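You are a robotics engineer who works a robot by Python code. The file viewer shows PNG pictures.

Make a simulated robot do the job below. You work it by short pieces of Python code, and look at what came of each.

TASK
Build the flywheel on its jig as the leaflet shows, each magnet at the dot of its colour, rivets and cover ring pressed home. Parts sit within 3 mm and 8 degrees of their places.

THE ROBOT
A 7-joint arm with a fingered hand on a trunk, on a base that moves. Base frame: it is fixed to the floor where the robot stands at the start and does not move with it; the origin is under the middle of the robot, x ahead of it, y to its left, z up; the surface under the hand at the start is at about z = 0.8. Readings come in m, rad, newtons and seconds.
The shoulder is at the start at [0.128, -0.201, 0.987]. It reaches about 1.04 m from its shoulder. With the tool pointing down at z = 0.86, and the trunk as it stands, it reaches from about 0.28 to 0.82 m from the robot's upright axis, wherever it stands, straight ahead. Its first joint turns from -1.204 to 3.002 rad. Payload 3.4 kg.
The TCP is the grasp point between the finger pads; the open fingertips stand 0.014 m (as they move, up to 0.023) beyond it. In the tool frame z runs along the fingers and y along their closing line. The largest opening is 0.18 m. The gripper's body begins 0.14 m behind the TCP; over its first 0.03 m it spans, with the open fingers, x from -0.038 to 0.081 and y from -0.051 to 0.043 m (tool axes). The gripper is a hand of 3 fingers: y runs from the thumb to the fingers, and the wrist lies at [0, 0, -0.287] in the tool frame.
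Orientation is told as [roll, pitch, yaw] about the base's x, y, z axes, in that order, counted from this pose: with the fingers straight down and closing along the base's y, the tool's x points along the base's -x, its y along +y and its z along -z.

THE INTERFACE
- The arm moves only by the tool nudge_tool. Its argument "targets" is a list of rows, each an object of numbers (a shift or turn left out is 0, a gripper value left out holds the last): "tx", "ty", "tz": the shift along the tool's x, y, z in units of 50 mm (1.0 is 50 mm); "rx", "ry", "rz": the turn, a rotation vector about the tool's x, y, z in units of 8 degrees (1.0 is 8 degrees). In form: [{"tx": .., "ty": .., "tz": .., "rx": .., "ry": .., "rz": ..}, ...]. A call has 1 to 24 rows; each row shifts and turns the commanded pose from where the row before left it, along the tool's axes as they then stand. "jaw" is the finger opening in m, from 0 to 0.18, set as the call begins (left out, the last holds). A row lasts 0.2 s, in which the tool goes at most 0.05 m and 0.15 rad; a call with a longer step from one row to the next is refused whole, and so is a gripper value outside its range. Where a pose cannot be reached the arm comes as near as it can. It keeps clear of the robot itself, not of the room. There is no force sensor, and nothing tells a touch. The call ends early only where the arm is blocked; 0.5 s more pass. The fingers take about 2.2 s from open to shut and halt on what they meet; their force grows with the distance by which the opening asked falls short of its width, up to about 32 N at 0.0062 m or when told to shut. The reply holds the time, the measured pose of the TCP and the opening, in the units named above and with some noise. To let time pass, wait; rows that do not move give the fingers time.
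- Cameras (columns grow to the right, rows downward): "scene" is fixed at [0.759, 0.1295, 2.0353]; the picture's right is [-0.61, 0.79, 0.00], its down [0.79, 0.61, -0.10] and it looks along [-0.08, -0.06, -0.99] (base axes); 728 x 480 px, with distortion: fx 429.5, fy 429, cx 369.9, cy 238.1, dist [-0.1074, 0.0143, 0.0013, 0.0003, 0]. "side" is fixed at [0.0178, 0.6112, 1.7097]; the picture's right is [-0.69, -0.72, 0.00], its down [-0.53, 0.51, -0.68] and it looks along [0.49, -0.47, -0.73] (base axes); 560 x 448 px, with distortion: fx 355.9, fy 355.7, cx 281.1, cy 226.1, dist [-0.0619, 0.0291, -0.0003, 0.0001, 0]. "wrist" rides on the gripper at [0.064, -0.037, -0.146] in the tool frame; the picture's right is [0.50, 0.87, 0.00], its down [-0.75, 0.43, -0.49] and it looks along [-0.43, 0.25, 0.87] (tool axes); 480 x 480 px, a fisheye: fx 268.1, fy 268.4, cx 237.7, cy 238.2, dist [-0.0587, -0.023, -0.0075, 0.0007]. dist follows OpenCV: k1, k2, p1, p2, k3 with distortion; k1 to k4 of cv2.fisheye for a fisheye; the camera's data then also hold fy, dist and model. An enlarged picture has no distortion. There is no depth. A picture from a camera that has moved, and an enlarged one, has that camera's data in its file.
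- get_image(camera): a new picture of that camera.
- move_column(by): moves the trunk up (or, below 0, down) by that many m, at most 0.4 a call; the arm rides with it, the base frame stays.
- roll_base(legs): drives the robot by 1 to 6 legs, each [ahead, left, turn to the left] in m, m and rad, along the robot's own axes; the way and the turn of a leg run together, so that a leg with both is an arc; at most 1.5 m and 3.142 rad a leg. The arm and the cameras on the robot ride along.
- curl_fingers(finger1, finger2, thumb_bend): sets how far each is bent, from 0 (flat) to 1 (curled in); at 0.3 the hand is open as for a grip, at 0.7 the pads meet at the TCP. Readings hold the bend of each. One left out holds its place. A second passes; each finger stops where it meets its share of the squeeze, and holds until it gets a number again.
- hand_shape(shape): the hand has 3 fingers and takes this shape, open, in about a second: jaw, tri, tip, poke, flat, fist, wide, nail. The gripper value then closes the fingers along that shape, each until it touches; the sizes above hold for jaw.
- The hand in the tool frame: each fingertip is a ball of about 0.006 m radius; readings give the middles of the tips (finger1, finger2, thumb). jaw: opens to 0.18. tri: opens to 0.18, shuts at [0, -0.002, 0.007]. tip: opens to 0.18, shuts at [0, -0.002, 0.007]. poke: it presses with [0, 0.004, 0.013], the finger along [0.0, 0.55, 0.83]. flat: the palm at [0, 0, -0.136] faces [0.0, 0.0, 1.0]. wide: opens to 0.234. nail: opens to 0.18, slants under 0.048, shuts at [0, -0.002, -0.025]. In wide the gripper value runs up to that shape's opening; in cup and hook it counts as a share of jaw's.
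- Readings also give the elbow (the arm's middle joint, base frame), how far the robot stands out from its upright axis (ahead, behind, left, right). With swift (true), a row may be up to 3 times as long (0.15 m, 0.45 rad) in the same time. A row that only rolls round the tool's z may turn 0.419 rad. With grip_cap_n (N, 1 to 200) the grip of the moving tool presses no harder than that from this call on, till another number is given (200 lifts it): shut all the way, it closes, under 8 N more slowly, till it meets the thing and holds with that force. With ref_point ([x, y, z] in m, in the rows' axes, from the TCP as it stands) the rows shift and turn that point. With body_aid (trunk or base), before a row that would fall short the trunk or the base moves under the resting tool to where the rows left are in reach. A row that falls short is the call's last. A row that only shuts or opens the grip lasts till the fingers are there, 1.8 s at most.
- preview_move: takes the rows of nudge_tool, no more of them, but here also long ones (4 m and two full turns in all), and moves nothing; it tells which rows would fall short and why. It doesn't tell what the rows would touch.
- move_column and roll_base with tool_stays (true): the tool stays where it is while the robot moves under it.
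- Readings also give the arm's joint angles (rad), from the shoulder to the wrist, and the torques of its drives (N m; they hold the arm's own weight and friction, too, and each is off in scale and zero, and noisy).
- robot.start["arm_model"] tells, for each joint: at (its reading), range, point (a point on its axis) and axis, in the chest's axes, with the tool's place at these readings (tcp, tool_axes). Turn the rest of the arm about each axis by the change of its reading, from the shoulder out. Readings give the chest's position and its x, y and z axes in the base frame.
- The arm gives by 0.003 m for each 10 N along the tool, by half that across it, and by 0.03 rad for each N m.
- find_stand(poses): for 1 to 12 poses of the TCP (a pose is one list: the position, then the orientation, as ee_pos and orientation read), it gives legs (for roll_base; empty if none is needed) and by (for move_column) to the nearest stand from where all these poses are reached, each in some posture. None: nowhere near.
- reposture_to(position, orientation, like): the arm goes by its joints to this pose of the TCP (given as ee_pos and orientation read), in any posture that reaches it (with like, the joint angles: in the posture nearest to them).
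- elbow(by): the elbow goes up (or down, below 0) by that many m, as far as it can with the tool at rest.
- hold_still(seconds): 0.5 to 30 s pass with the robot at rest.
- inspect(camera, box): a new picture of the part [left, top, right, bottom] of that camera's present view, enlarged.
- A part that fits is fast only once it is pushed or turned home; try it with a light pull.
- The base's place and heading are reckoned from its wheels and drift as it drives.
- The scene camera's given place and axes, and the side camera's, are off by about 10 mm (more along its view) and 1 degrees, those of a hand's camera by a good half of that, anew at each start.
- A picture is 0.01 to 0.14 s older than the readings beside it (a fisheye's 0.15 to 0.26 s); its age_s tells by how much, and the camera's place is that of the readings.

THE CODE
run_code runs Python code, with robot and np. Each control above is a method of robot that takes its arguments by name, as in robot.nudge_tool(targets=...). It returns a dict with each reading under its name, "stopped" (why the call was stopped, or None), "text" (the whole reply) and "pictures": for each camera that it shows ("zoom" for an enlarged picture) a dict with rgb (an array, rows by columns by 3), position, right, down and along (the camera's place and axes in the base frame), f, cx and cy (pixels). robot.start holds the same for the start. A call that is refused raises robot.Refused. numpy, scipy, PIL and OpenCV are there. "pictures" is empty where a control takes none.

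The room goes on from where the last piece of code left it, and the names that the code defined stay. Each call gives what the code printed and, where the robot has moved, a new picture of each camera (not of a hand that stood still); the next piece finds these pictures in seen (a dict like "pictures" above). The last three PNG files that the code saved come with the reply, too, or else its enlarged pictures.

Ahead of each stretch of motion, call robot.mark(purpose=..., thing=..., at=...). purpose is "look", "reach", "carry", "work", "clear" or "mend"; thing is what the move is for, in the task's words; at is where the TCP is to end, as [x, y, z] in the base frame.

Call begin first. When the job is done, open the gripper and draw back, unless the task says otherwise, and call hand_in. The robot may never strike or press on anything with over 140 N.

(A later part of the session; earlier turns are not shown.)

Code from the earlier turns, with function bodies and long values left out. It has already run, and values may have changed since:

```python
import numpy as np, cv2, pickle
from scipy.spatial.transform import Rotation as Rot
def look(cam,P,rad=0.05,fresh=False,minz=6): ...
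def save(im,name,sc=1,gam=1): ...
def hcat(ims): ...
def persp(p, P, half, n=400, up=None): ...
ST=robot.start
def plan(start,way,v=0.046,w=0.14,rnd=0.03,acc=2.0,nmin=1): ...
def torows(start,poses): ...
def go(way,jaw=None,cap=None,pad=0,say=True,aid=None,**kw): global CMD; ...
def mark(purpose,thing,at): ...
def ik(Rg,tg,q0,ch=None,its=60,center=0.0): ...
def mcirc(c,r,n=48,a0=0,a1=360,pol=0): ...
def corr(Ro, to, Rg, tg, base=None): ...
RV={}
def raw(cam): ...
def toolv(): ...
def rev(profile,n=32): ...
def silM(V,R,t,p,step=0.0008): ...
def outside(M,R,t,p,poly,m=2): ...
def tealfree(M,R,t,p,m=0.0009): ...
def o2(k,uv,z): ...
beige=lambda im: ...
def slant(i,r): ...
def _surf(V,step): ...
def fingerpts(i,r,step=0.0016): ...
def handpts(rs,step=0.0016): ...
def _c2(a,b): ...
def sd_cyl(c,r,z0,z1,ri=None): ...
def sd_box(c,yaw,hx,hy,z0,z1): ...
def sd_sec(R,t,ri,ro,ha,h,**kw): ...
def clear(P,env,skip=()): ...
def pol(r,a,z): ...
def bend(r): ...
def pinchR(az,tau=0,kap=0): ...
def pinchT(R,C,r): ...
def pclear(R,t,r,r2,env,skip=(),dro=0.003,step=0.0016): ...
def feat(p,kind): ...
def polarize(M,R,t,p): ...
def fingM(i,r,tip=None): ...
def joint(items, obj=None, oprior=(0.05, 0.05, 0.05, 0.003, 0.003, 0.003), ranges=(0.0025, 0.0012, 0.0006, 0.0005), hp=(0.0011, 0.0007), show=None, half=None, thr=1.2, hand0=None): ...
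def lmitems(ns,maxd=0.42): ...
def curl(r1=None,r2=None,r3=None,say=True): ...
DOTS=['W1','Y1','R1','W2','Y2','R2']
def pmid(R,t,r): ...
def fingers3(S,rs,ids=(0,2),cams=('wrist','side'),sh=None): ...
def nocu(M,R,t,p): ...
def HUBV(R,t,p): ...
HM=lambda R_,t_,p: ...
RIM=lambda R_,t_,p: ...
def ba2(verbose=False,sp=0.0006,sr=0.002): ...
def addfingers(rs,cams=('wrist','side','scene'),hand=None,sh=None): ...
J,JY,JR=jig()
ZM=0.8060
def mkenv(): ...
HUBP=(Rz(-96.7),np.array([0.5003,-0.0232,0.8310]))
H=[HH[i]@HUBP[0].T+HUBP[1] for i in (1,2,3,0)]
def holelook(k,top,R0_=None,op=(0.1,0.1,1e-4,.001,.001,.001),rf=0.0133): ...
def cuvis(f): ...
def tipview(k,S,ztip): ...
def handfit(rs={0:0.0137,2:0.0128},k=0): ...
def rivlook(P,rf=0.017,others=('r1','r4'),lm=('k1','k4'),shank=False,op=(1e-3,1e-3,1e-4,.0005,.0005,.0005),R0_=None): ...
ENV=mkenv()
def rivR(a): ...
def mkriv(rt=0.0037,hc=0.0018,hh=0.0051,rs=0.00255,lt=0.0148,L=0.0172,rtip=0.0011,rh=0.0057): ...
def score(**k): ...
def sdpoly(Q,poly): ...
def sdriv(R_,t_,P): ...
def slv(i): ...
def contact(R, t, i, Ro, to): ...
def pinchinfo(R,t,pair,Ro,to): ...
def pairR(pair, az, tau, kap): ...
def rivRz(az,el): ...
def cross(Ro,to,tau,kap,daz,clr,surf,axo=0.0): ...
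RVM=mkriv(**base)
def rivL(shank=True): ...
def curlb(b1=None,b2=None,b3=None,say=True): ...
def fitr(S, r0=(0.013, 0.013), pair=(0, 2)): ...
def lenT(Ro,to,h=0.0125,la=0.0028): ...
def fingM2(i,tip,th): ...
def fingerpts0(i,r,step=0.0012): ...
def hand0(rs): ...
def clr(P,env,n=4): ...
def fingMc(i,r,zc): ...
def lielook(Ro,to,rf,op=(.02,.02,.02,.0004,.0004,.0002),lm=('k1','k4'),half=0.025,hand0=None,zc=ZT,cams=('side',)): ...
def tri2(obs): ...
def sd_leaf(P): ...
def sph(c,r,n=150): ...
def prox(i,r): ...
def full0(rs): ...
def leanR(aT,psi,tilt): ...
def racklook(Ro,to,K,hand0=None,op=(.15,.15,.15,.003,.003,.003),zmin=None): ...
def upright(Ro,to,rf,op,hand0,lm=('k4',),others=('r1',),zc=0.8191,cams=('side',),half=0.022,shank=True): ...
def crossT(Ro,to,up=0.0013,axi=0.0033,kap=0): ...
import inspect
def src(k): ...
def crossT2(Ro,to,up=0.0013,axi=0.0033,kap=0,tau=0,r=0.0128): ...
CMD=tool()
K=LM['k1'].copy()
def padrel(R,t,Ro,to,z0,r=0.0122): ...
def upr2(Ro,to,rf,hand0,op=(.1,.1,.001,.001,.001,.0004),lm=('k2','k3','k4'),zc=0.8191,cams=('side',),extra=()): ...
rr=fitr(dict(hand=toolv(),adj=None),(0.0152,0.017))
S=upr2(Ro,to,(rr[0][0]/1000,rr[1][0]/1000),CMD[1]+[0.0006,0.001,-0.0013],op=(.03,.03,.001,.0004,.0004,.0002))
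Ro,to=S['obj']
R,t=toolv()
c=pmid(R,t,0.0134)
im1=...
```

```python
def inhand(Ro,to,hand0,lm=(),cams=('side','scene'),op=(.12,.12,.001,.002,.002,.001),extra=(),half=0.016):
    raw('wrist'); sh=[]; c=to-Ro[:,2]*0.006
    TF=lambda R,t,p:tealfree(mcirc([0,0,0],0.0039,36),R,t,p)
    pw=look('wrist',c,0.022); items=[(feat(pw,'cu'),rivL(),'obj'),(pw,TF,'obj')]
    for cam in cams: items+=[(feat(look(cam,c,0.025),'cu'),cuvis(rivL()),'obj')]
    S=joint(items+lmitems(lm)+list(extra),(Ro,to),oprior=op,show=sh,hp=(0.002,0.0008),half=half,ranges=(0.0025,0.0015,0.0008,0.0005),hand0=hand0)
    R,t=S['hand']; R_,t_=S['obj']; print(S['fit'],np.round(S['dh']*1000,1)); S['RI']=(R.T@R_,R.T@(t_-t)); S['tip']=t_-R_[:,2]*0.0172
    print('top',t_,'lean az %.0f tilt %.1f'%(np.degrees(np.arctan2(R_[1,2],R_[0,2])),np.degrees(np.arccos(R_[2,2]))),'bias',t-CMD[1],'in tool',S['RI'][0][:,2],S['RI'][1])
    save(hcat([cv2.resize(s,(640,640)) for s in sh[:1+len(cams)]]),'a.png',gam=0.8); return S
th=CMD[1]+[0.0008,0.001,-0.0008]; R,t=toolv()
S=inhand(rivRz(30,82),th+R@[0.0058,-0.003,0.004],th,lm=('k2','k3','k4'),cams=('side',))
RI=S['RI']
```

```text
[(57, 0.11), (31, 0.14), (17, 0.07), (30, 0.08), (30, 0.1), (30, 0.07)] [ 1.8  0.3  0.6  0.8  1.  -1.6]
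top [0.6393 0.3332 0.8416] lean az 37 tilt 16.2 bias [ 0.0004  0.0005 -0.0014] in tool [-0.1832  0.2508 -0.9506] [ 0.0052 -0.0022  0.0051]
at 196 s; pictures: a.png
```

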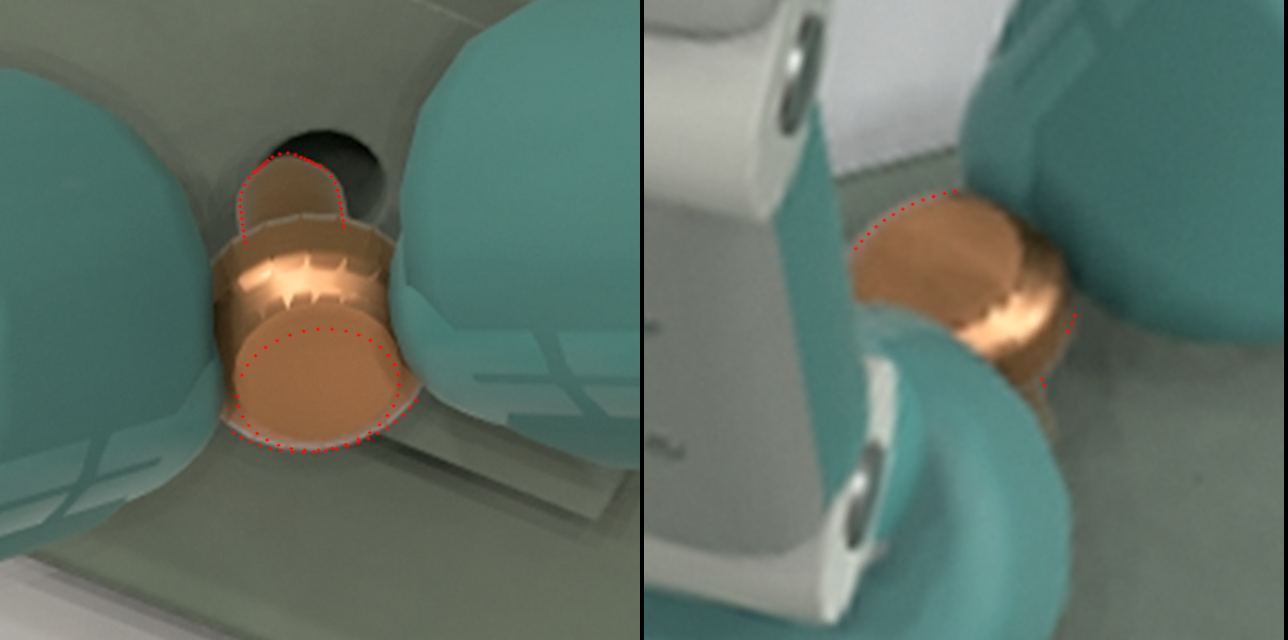

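```python
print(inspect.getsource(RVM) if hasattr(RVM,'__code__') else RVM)
# refit with a corrected head profile
RV2=np.vstack([rev([(0.0040,0),(0.0057,-0.0017),(0.0057,-0.0051)])]); RS2=rev([(0.00255,-0.006),(0.00255,-0.0149),(0.0014,-0.0172)],24)
def riv2(R,t,p):
    A,poly=silM(RV2,R,t,p,0.0006); B,_=silM(RS2,R,t,p,0.0005); B=outside(B,R,t,p,poly)
    return tealfree(np.vstack([A,B]),R,t,p,0.0005)
def inhand(Ro,to,hand0,lm=(),cams=('side','scene'),op=(.12,.12,.001,.002,.002,.001),extra=(),half=0.016,ranges=(0.002,0.0012,0.0007,0.0004)):
    raw('wrist'); sh=[]; c=to-Ro[:,2]*0.006
    TF=lambda R,t,p:tealfree(mcirc([0,0,0],0.0040,36),R,t,p)
    pw=look('wrist',c,0.022); items=[(feat(pw,'cu'),riv2,'obj'),(pw,TF,'obj')]
    for cam in cams: items+=[(feat(look(cam,c,0.025),'cu'),cuvis(riv2),'obj')]
    S=joint(items+lmitems(lm)+list(extra),(Ro,to),oprior=op,show=sh,hp=(0.002,0.0008),half=half,ranges=ranges,hand0=hand0)
    R,t=S['hand']; R_,t_=S['obj']; print(S['fit'],np.round(S['dh']*1000,1)); S['RI']=(R.T@R_,R.T@(t_-t)); S['tip']=t_-R_[:,2]*0.0172
    print('top',t_,'lean az %.0f tilt %.1f'%(np.degrees(np.arctan2(R_[1,2],R_[0,2])),np.degrees(np.arccos(R_[2,2]))),'bias',t-CMD[1],'in tool',S['RI'][0][:,2],S['RI'][1])
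    save(hcat([cv2.resize(s,(640,640)) for s in sh[:1+len(cams)]]),'a.png',gam=0.8); return S
Ro,to=S['obj']
S=inhand(rivRz(40,78),to+[-0.0007,-0.0003,0.0003],S['hand'][1],lm=('k2','k3','k4'),cams=('side',),ranges=(0.001,0.0007,0.0005,0.0004)); RI=S['RI']
aT=RI[0][:,2]; topT=RI[1]
HPh=np.vstack([hand0([0.0150,None,None])+[0.002,-0.0033,0.0005],hand0([None,0.096,0.0114])]); HPo=full0([0.0155,0.096,0.0155])
for k,azs in ((3,(280,289,300,309)),(2,(210,219,229,239,250))):
    for az in azs:
        for fr in (1.0,0.6):
            Rk=pinchR(az); D=Rot.align_vectors([[0,0,1.]],[Rk@aT])[0].as_rotvec(); Rk=Rot.from_rotvec(D*fr).as_matrix()@Rk
            tk=H[k]+[0,0,0.0172-0.0055]-Rk@topT
            print(k,az,fr,clr(HPh@Rk.T+tk,ENV,2),clr(HPo@Rk.T+tk,ENV,2),round(ik(Rk,tk,ST['joint angles'],center=0.05)[2].min(),2))
```

```text
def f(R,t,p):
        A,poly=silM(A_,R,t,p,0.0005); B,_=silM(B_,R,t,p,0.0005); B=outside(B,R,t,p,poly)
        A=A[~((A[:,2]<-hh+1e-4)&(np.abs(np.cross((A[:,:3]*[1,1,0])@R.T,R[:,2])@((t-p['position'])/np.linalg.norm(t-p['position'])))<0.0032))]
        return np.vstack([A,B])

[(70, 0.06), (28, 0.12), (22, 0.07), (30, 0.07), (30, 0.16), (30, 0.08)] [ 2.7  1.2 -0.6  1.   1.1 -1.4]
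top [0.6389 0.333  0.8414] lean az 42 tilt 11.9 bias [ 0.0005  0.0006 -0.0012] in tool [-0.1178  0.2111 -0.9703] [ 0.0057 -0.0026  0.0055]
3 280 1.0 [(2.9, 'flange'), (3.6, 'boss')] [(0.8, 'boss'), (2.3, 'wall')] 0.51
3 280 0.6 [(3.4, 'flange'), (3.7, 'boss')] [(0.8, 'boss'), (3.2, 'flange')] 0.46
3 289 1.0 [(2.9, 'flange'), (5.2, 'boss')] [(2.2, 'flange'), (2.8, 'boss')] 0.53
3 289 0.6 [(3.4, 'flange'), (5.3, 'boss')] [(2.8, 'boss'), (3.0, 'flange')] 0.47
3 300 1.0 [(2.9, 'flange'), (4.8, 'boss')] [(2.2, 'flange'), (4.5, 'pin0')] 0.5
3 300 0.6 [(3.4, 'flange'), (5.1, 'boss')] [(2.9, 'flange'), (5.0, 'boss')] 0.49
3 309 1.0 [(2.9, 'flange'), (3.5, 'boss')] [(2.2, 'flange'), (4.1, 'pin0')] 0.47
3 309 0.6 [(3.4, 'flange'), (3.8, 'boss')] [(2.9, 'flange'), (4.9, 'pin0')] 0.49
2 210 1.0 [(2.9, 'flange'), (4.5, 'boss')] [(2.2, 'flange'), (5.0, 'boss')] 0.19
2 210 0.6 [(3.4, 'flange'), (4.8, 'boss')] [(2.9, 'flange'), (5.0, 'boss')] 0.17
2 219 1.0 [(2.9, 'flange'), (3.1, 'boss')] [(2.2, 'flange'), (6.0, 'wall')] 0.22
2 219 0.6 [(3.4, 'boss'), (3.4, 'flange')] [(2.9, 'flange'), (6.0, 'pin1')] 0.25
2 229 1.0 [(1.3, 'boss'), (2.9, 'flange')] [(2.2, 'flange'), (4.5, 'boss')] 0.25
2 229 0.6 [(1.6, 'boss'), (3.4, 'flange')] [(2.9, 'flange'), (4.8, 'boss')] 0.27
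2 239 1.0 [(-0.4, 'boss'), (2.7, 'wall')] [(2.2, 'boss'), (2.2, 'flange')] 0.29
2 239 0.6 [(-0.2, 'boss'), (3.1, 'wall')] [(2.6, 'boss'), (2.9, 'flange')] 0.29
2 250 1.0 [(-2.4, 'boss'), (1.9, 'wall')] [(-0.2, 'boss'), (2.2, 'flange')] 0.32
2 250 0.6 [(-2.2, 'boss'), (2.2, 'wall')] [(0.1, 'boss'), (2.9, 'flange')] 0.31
at 196 s; pictures: a.png
```

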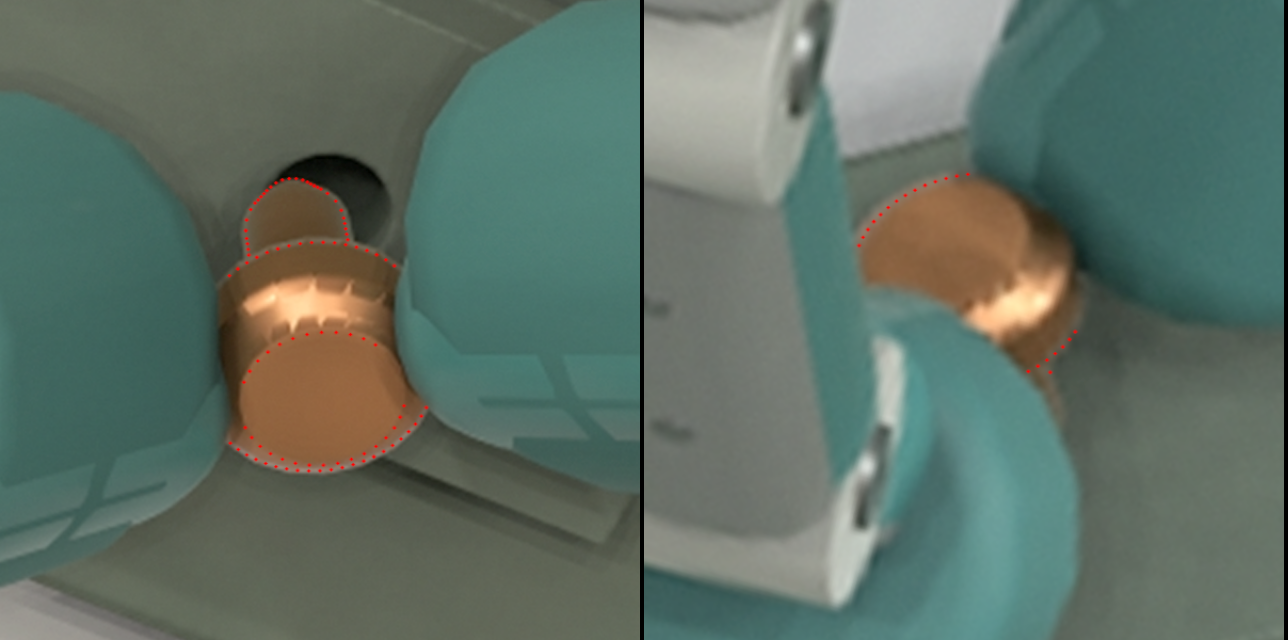

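```python
def uprightR(az,aT,fr=1.0):
    Rk=pinchR(az); D=Rot.align_vectors([[0,0,1.]],[Rk@aT])[0].as_rotvec(); return Rot.from_rotvec(D*fr).as_matrix()@Rk
BPJ=np.array([-0.0017,-0.0015,-0.003]); BPR=np.array([0.0005,0.001,-0.0013])
RG=uprightR(213,aT); TG=H[2]+[0,0,0.0172]-RG@topT; R,t=S['hand']
way=[(CMD[1]+[-0.004,-0.008,0.03],CMD[0],0.7),(TG-BPJ+[0.01,0.022,0.042],RG,0.9),(TG-BPJ+[0,0,0.034],RG,0.5),(TG-BPJ+[0,0,0.010],RG,0.35)]
Pn=np.vstack([full0([0.015,0.096,0.0114]),(np.vstack([RV2,RS2])@RI[0].T+RI[1])])
print(min((clr(Pn@Rk.T+tk+BPJ,ENV,1)[0],i) for i,(Rk,tk) in enumerate(plan(CMD,way,rnd=0.012)) if i>1))
r=robot.preview_move(targets=torows(CMD,[(w[1],w[0]) for w in way])); print(r['text'][:200]); assert 'every row' in r['text']
mark('carry','rivet',TG-[0,0,0.005])
go(way,rnd=0.012,pad=3)
def hubitems(pw=None):
    HM=lambda R_,t_,p:tealfree(nocu(HUBV(R_,t_,p),R_,t_,p),R_,t_,p)
    return [(look('wrist',J*[1,1,0]+[0,0,0.84],0.05),HM,HUBP,0.00015)]
def holelook2(k,RI,hand0=None,op=(.03,.03,.001,.0007,.0007,.0007)):
    raw('wrist'); S0=joint(lmitems(DOTS),hp=(0.002,0.0008),ranges=(0.005,0.002,0.001),hand0=hand0); R,t=S0['hand']
    pw=look('wrist',H[k]+[0,0,0.006],0.02); Mh=mcirc([0,0,0],0.003,30)
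    ex=hubitems()+[(pw,lambda R_,t_,p:tealfree(nocu(Mh,R_,t_,p),R_,t_,p),(np.eye(3),H[k]),0.0001)]
    S=inhand(R@RI[0],t+R@RI[1],t,lm=DOTS,op=op,extra=ex,half=0.022)
    print('tip-hole mm',np.round((S['tip']-H[k])*1000,2)); return S
S=holelook2(2,RI,CMD[1]+BPJ)
```

```text
((2.0, 'boss'), 13)
every row is in reach
fingertips at the last pose, as now bent (base frame): [[0.477, -0.029, 0.859], [0.57, 0.018, 0.88], [0.492, -0.043, 0.859]]
t=199.7 pos [ 0.4916 -0.0327  0.8685] yaw 3.02 | err mm [1.5 0.7 0.8] mrad [-4.1 -2.1 -0.2] w 0.0051 stop None
   q [2.018, 1.047, -1.864, 2.307, -1.508, 1.215, 2.761] tips [[15.0, 4.2, 8.1], [-82.7, 47.8, 8.0], [0.3, -11.4, 7.2]] bend [0.66, 0.3, 0.68]
[(67, 0.05), (27, 0.09), (34, 0.13), (45, 0.26), (30, 0.03), (30, 0.08), (30, 0.06), (37, 0.06), (30, 0.05)] [ 0.2  1.   1.1 -0.6 -0.2 -1.5]
top [ 0.4857 -0.0346  0.8605] lean az 145 tilt 3.6 bias [ 0.0008 -0.0005 -0.0007] in tool [-0.068   0.2455 -0.967 ] [ 0.0059 -0.0016  0.0056]
tip-hole mm [ 3.2   1.34 12.36]
at 200 s; pictures: scene, wrist, side, a.png
```

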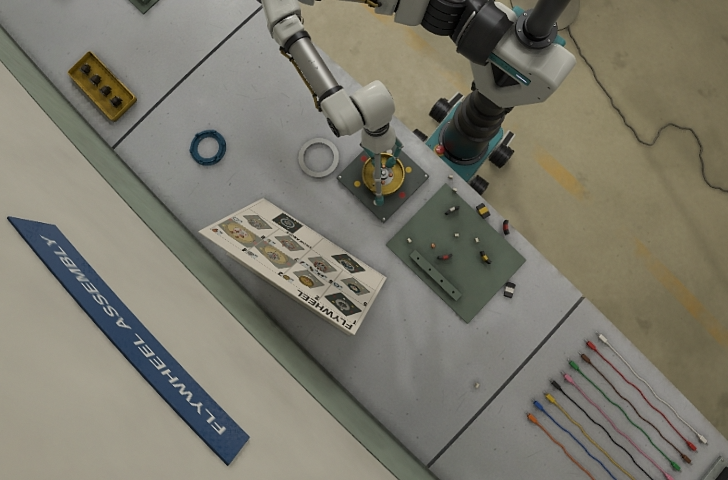

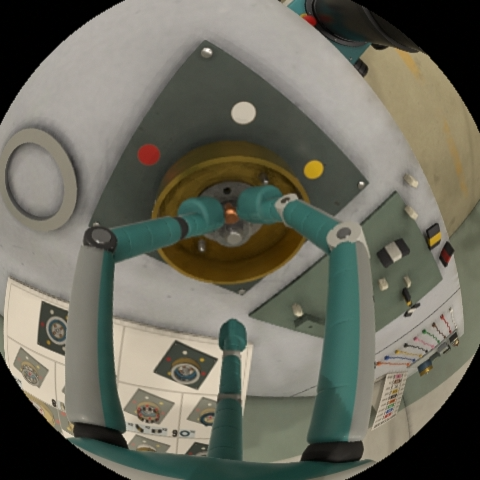

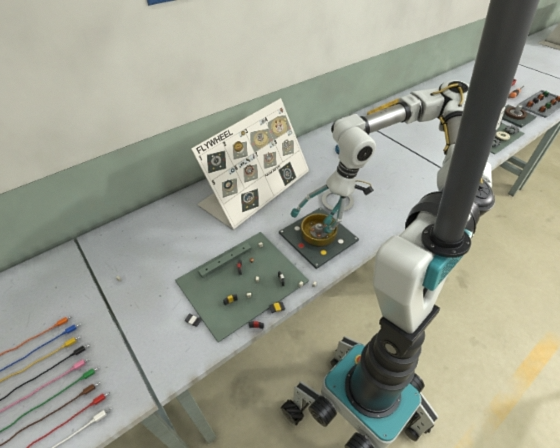

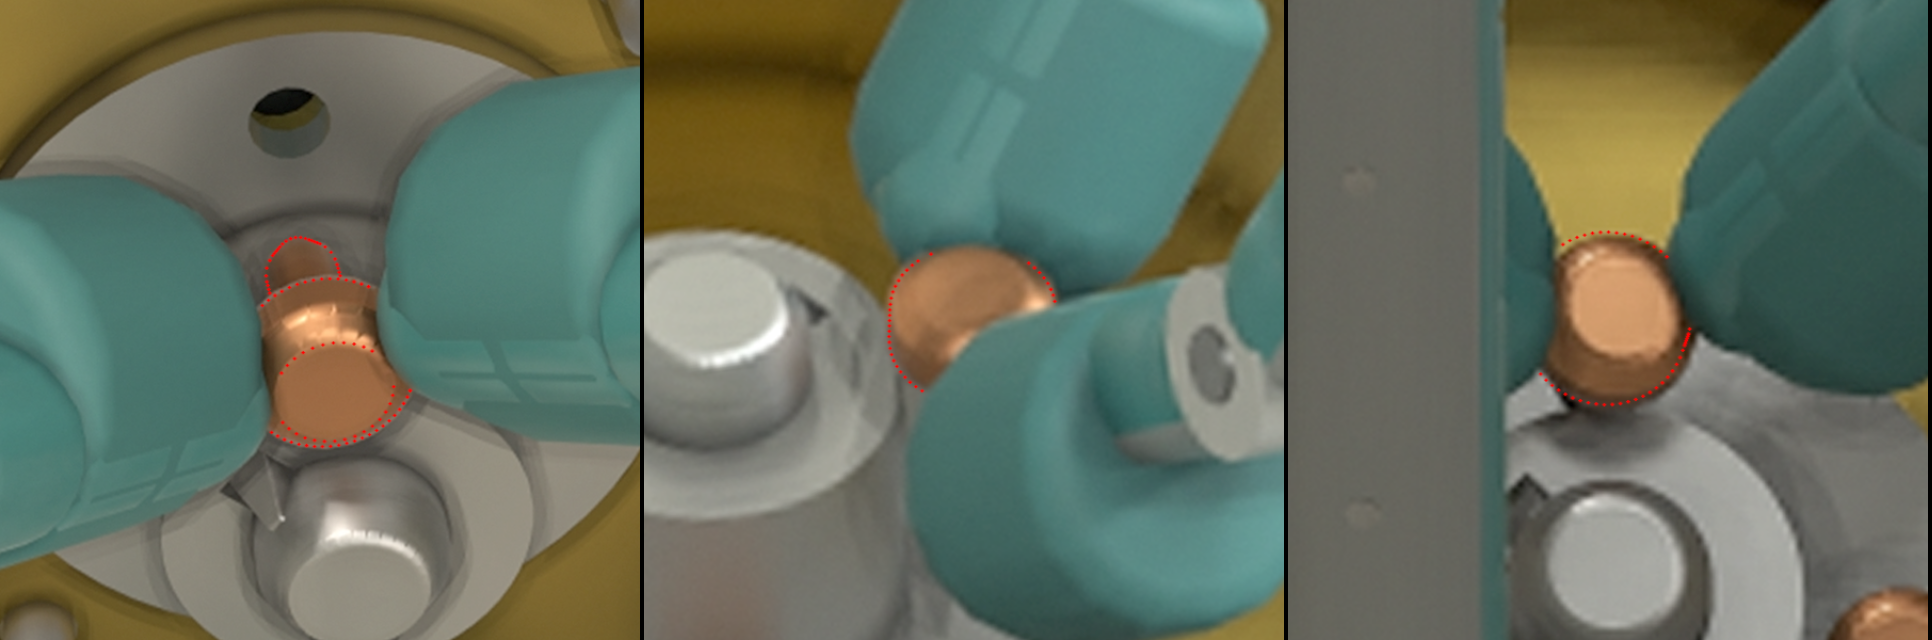

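```python
Ro,to=S['obj']; tip=S['tip']; R,t=S['hand']; RI=S['RI']; BP=t-CMD[1]
D=Rot.from_rotvec(Rot.align_vectors([[0,0,1.]],[Ro[:,2]])[0].as_rotvec()*0.7).as_matrix()
p1,R1=corr(np.eye(3),tip,D,H[2]+[0,0,0.0115]); p2,R2=corr(np.eye(3),tip,D,H[2]+[0,0,0.0015])
go([(p1,R1,0.2),(p2,R2,0.15)],rnd=0.001,pad=3)
S=holelook2(2,RI,CMD[1]+BP)
```

```text
t=201.2 pos [ 0.4884 -0.0365  0.8573] yaw 2.72 | err mm [ 0.7 -1.1  0.6] mrad [ 2.4 -2.8  0.2] w 0.0051 stop None
   q [1.981, 1.077, -1.873, 2.288, -1.491, 1.189, 2.707] tips [[15.0, 4.2, 8.1], [-82.7, 47.8, 8.0], [0.3, -11.4, 7.2]] bend [0.66, 0.3, 0.68]
[(65, 0.08), (27, 0.06), (29, 0.11), (45, 0.07), (30, 0.05), (30, 0.08), (30, 0.05), (41, 0.05), (22, 0.04)] [ 1.   0.  -0.5  0.2  1.2 -0.8]
top [ 0.4834 -0.0361  0.8508] lean az 166 tilt 1.3 bias [ 0.0015  0.0001 -0.0003] in tool [-0.0638  0.2475 -0.9668] [ 0.0063 -0.0018  0.0048]
tip-hole mm [0.3  0.36 2.63]
at 201 s; pictures: scene, wrist, side, a.png
```

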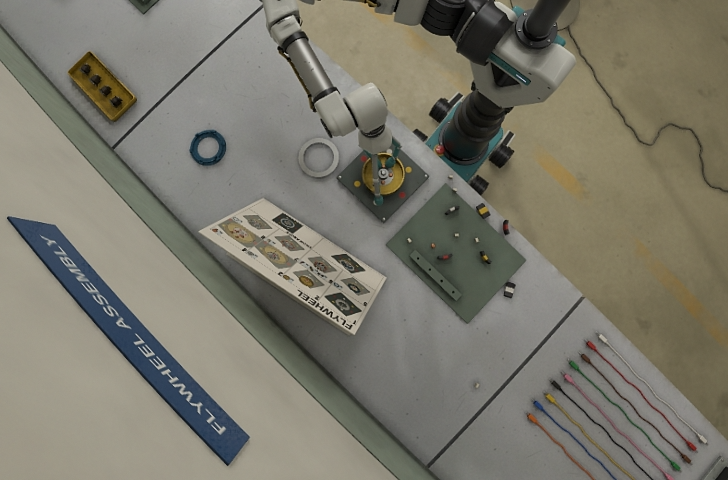

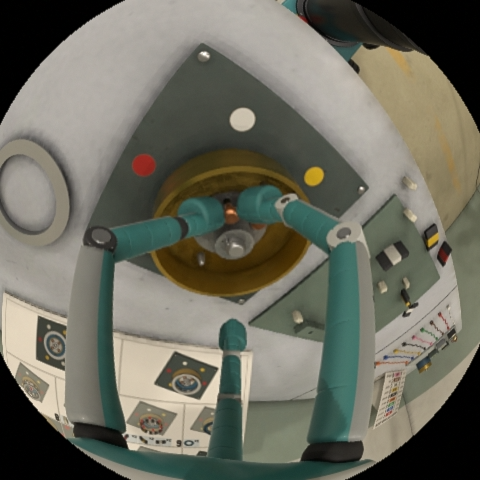

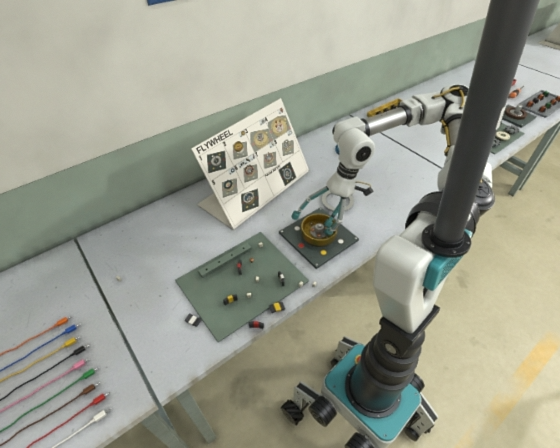

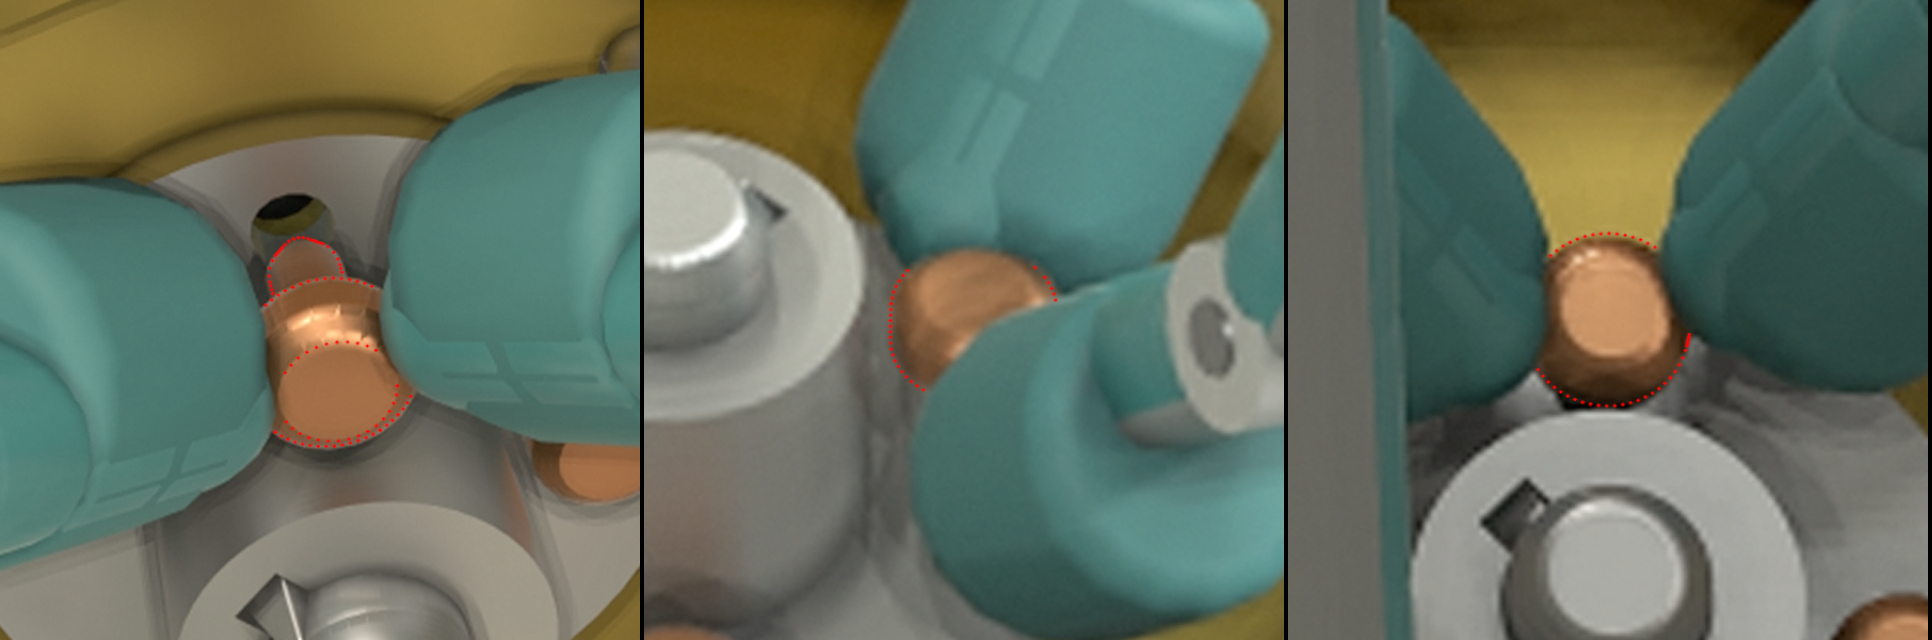

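```python
BP=S['hand'][1]-CMD[1]
go([(CMD[1]+[-0.0003,-0.0003,-0.0085],CMD[0],0.12)],pad=3)
raw('wrist'); c=H[2]+[0,0,0.008]
save(hcat([persp(look(k,c,0.025),c,0.02,650,up=[0,0,1] if k=='side' else None) for k in ('wrist','side','scene')]),'a.png',gam=0.75); print(ST['joint torques'])
```

```text
t=202.3 pos [ 0.489  -0.0361  0.8482] yaw 2.72 | err mm [ 1.6 -0.4 -0. ] mrad [ 2.4 -2.8  0.2] w 0.0051 stop None
   q [1.962, 1.077, -1.88, 2.29, -1.515, 1.176, 2.71] tips [[15.0, 4.2, 8.1], [-82.7, 47.8, 8.0], [0.3, -11.4, 7.2]] bend [0.66, 0.3, 0.68]
[14.35, -2.65, 7.59, -0.24, 0.78, -0.14, 0.01]
at 202 s; pictures: scene, wrist, side, a.png
```

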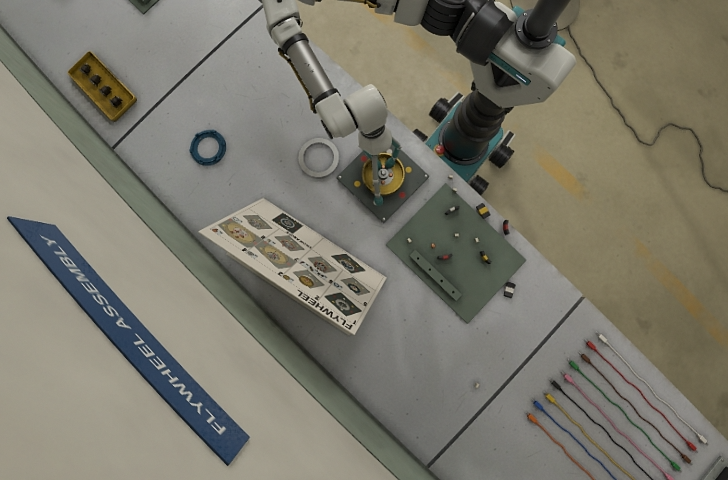

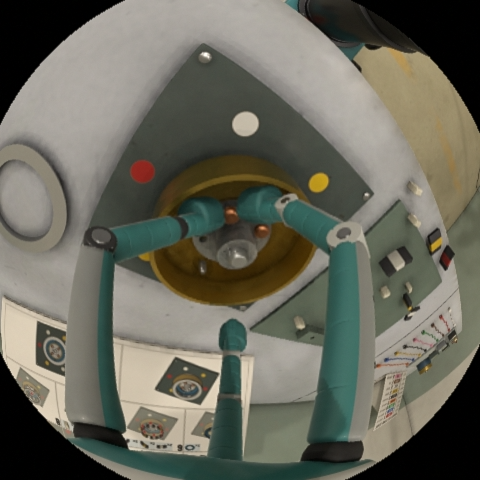

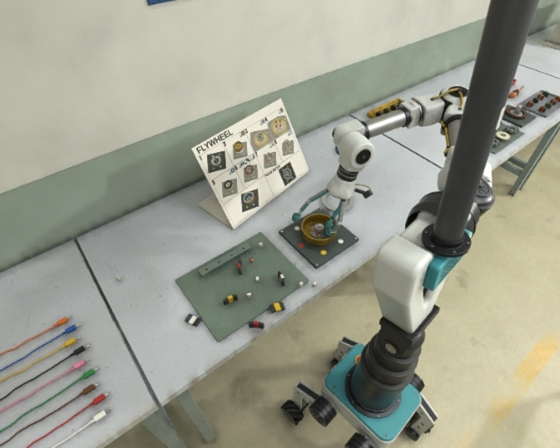

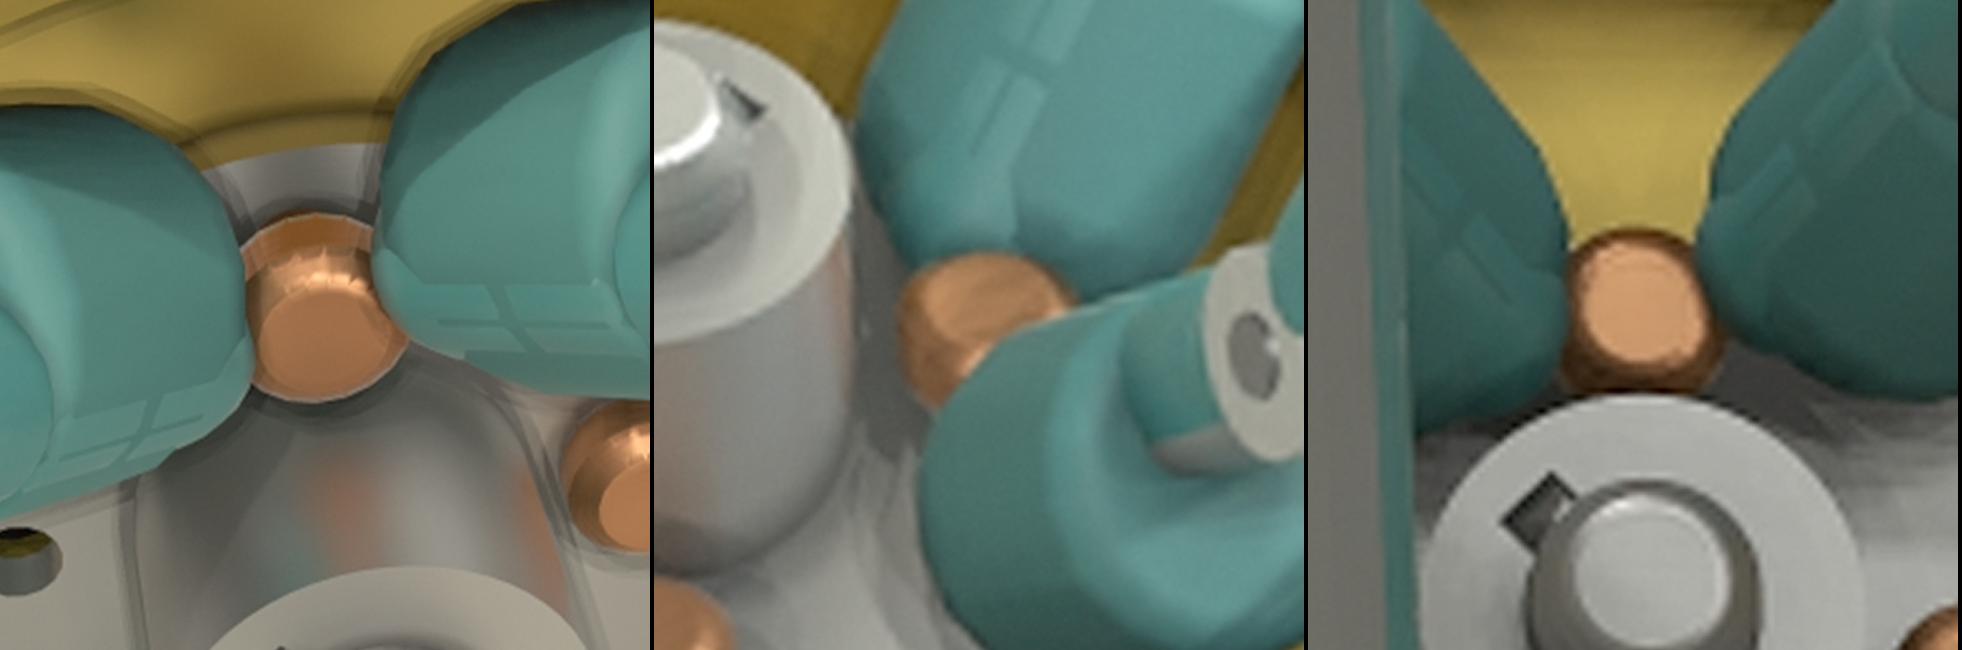

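```python
mark('clear','rivet',CMD[1]+BP+[0,0,0.04])
curlb(0.660,None,0.660)
raw('wrist'); c=H[2]+[0,0,0.005]
save(hcat([persp(look(k,c,0.025),c,0.02,650,up=[0,0,1] if k=='side' else None) for k in ('wrist','side','scene')]),'a.png',gam=0.75)
ENV['h2']=sd_cyl(H[2],0.0057,0.83,0.8365)
P1=RV['r1f'].copy(); print(P1)
for az in (250,260,270,280,290,300):
    RG=pinchR(az,2,0); TG=pinchT(RG,P1-[0,0,0.0034],0.0134)
    print(az,clr(full0([0.0165,0.096,0.0165])@RG.T+TG,ENV,4),np.round(ik(RG,TG,ST['joint angles'],center=0.05)[2].min(),2))
```

```text
t=203.8 pos [ 0.4888 -0.0359  0.85  ] yaw 2.72 | err mm [ 1.4 -0.2  1.8] mrad [ 1.4 -2.8  0.1] w 0.0114 stop None
   q [1.965, 1.077, -1.88, 2.29, -1.511, 1.18, 2.71] tips [[13.0, 7.9, 7.0], [-82.7, 47.8, 8.0], [0.2, -14.7, 8.2]] bend [0.66, 0.3, 0.67]
[0.5706 0.2097 0.8235]
250 [(2.8, 'r1'), (8.1, 'mat'), (12.3, 'rack'), (13.8, 'table')] 0.55
260 [(2.8, 'r1'), (8.1, 'mat'), (13.8, 'table'), (19.9, 'rack')] 0.55
270 [(2.8, 'r1'), (8.1, 'mat'), (13.8, 'table'), (19.1, 'rack')] 0.55
280 [(2.8, 'r1'), (8.1, 'mat'), (13.8, 'table'), (19.0, 'rack')] 0.55
290 [(2.8, 'r1'), (8.1, 'mat'), (13.8, 'table'), (17.8, 'mR2')] 0.56
300 [(2.8, 'r1'), (8.1, 'mat'), (13.8, 'table'), (15.8, 'mR2')] 0.55
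at 204 s; pictures: scene, wrist, side, a.png
```

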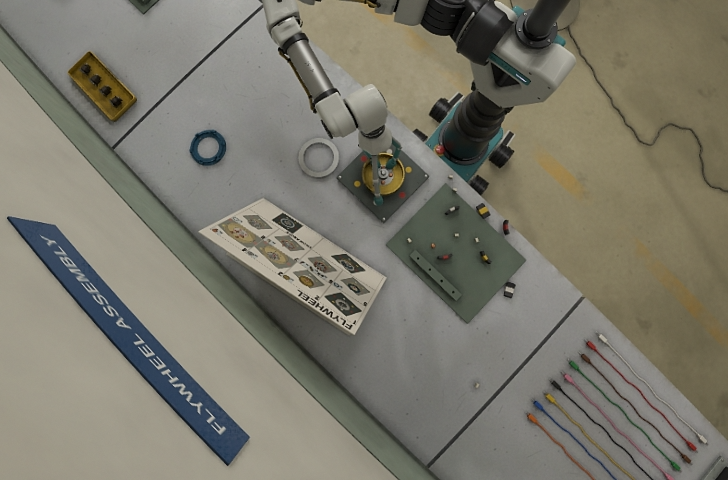

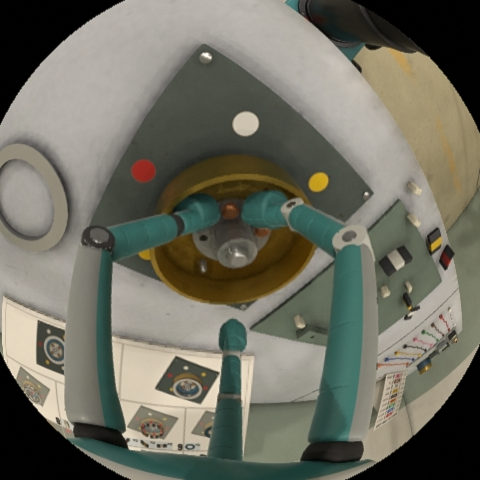

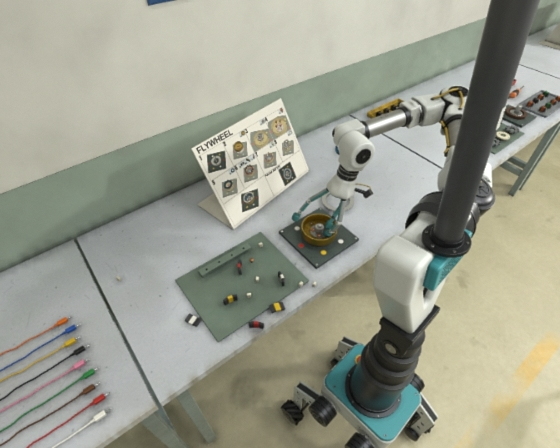

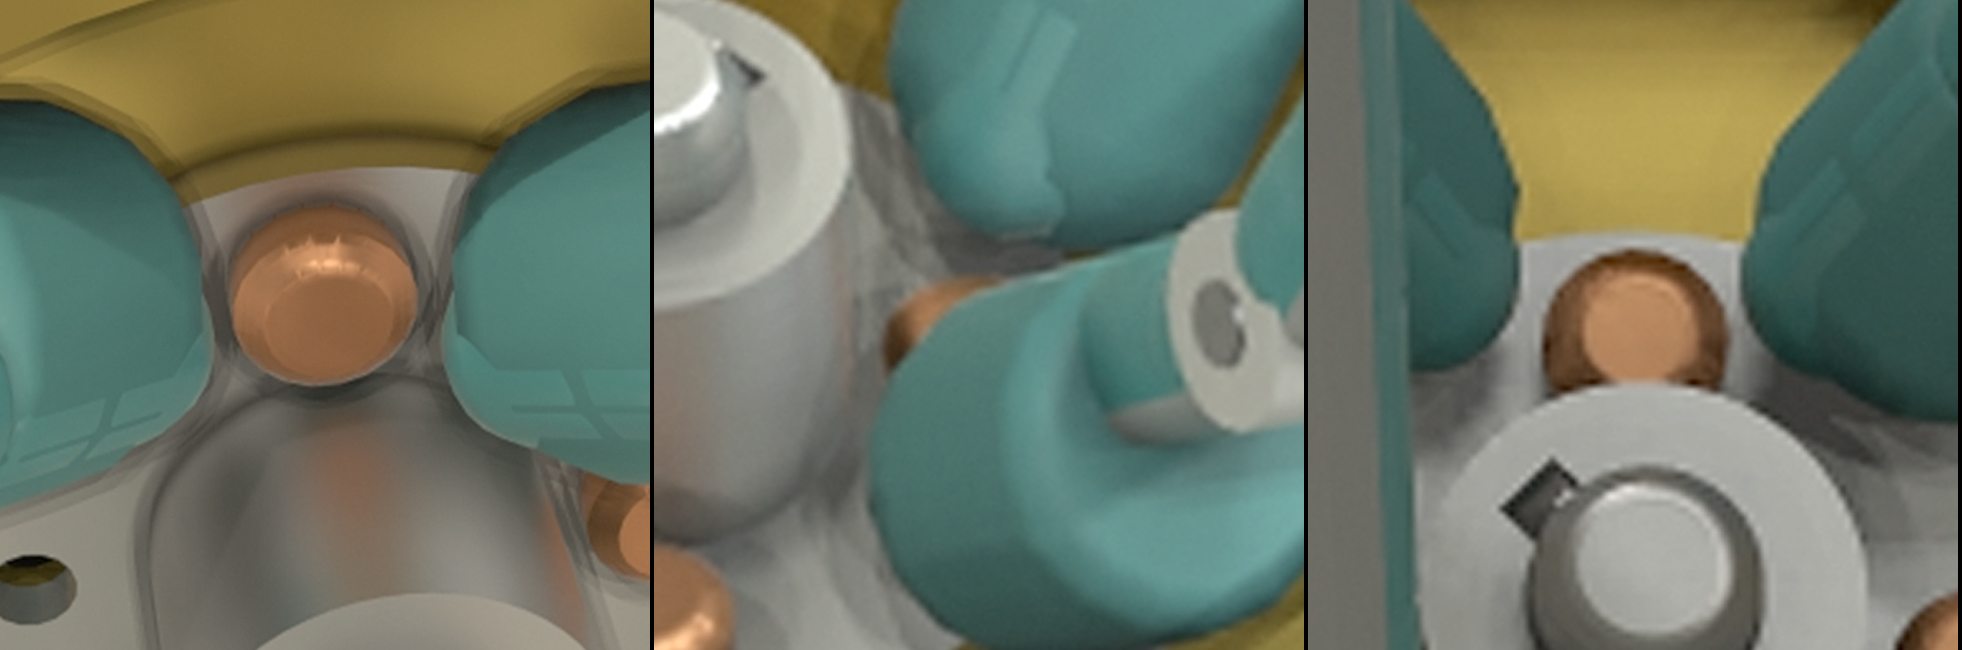

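```python
RG=pinchR(278,2,0); TG=pinchT(RG,P1-[0,0,0.0034],0.0134); BPM=np.array([0.0007,0.0005,-0.001])
mark('reach','rivet',TG)
way=[(CMD[1]+[-0.001,-0.001,0.038],CMD[0],0.7),(TG-BPM+[-0.003,-0.01,0.045],RG,1),(TG-BPM+[0,0,0.012],RG,0.5)]
Pn=full0([0.0155,0.096,0.0155]); print(min((clr(Pn@Rk.T+tk+BPM,ENV,1)[0],i) for i,(Rk,tk) in enumerate(plan(CMD,way,rnd=0.012)) if i>0))
r=robot.preview_move(targets=torows(CMD,[(w[1],w[0]) for w in way])); print(r['text'][:200]); assert 'every row' in r['text']
go(way,rnd=0.012,pad=3)
raw('wrist'); rr=fitr(dict(hand=toolv(),adj=None),(0.0152,0.0150)); print(rr)
S0=joint(lmitems(['k1','k2','k3','k4']+DOTS),hp=(0.002,0.0008),ranges=(0.004,0.002,0.001),hand0=CMD[1]+BPM)
S=upr2(np.eye(3),P1,(rr[0][0]/1000,rr[1][0]/1000),S0['hand'][1],op=(.01,.01,.001,.0006,.0006,.0002),lm=['k1','k2','k3','k4']+DOTS,zc=ZM)
R,t=S['hand']; Ro,to=S['obj']; print((pinchT(R,to-[0,0,0.0034],0.0134)-t)*1000)
```

```text
((5.7, 'r1'), 11)
every row is in reach
fingertips at the last pose, as now bent (base frame): [[0.556, 0.207, 0.833], [0.555, 0.311, 0.835], [0.583, 0.21, 0.832]]
t=206.9 pos [0.5698 0.2165 0.8403] yaw 68.08 | err mm [ 0.8  0.9 -0.1] mrad [-0.   0.6  1.5] w 0.012 stop None
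   q [1.897, 0.15, -1.798, 1.588, -1.379, 1.339, 1.78] tips [[13.0, 7.9, 7.0], [-82.7, 47.8, 8.0], [-0.2, -15.7, 7.4]] bend [0.66, 0.3, 0.65]
[(np.float64(15.71), np.float64(0.43)), (np.float64(15.02), np.float64(0.26))]
[(40, 0.1), (36, 0.1), (29, 0.13), (96, 0.19), (91, 0.26), (30, 0.1), (30, 0.09), (30, 0.07)] [-5.1 -3.7 -1.2  0.1  0.8  0.3]
top [0.5706 0.2095 0.8233] lean az -25 tilt 1.4 bias [ 0.001   0.0017 -0.0002]
[ -0.4118  -1.3203 -13.0347]
at 207 s; pictures: scene, wrist, side, a.png
```

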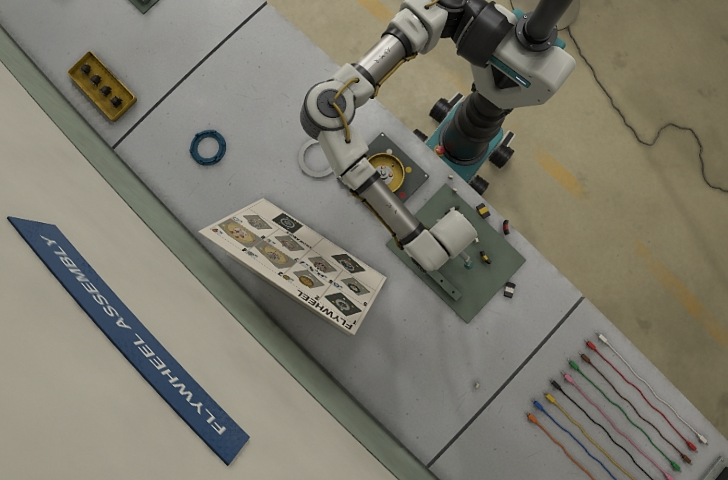

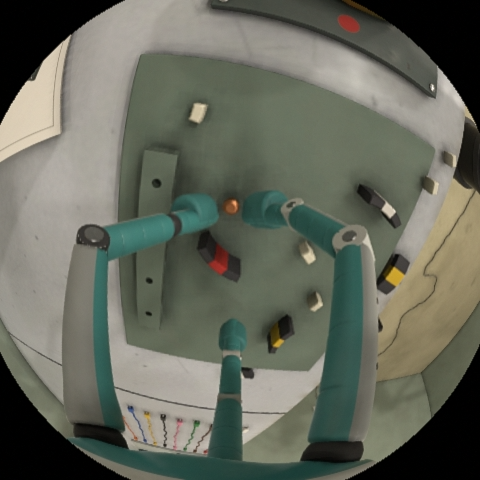

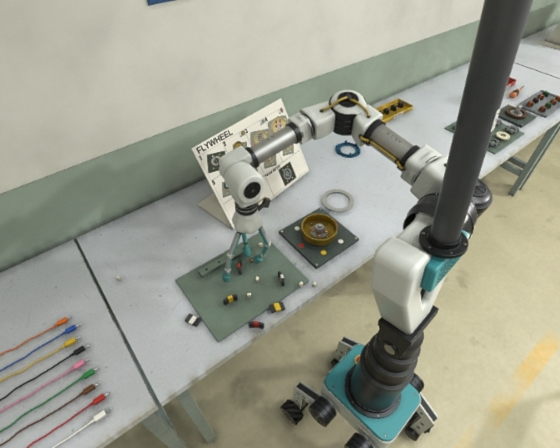

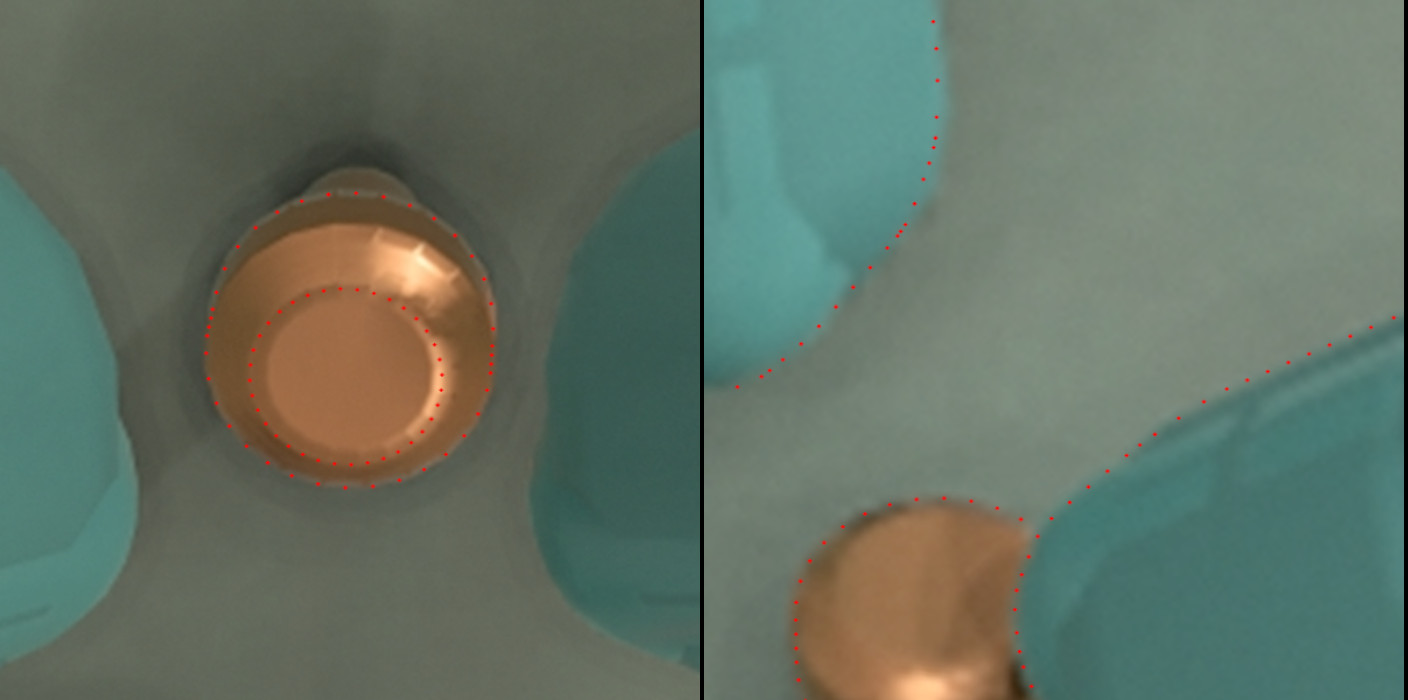

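```python
BP=t-CMD[1]
go([(CMD[1]+[-0.0004,-0.0011,-0.004],CMD[0],0.15),(CMD[1]+[-0.0004,-0.0011,-0.0129],CMD[0],0.15)],rnd=0.001,pad=3)
raw('wrist'); rr=fitr(dict(hand=toolv(),adj=None),(0.0155,0.0150)); print(rr)
S=upr2(np.eye(3),to,(rr[0][0]/1000,rr[1][0]/1000),CMD[1]+BP,op=(.01,.01,.001,.0004,.0004,.0002),lm=['k1','k2','k3','k4']+DOTS,zc=ZM)
R,t=S['hand']; Ro,to=S['obj']; padrel(R,t,Ro,to,ZM,0.0134)
```

```text
t=208.0 pos [0.5689 0.2143 0.828 ] yaw 67.97 | err mm [ 0.3 -0.2  0.5] mrad [-0.   0.6 -0.5] w 0.012 stop None
   q [1.881, 0.152, -1.812, 1.593, -1.396, 1.321, 1.785] tips [[13.0, 7.9, 7.0], [-82.7, 47.8, 8.0], [-0.2, -15.7, 7.4]] bend [0.66, 0.3, 0.65]
[(np.float64(15.75), np.float64(0.48)), (np.float64(15.0), np.float64(0.32))]
[(40, 0.08), (36, 0.15), (36, 0.1), (93, 0.15), (90, 0.21), (30, 0.08), (13, 0.04), (30, 0.09), (30, 0.07)] [-5.9 -1.2  0.2  0.3  1.8 -0.3]
top [0.5705 0.2097 0.8233] lean az -23 tilt 1.3 bias [ 0.0005  0.0011 -0.0002]
0 z above 14.1 axial -3.5 radial 12.1 side -0.5
2 z above 14.1 axial -3.0 radial 11.2 side -0.5
at 208 s; pictures: scene, wrist, side, a.png
```

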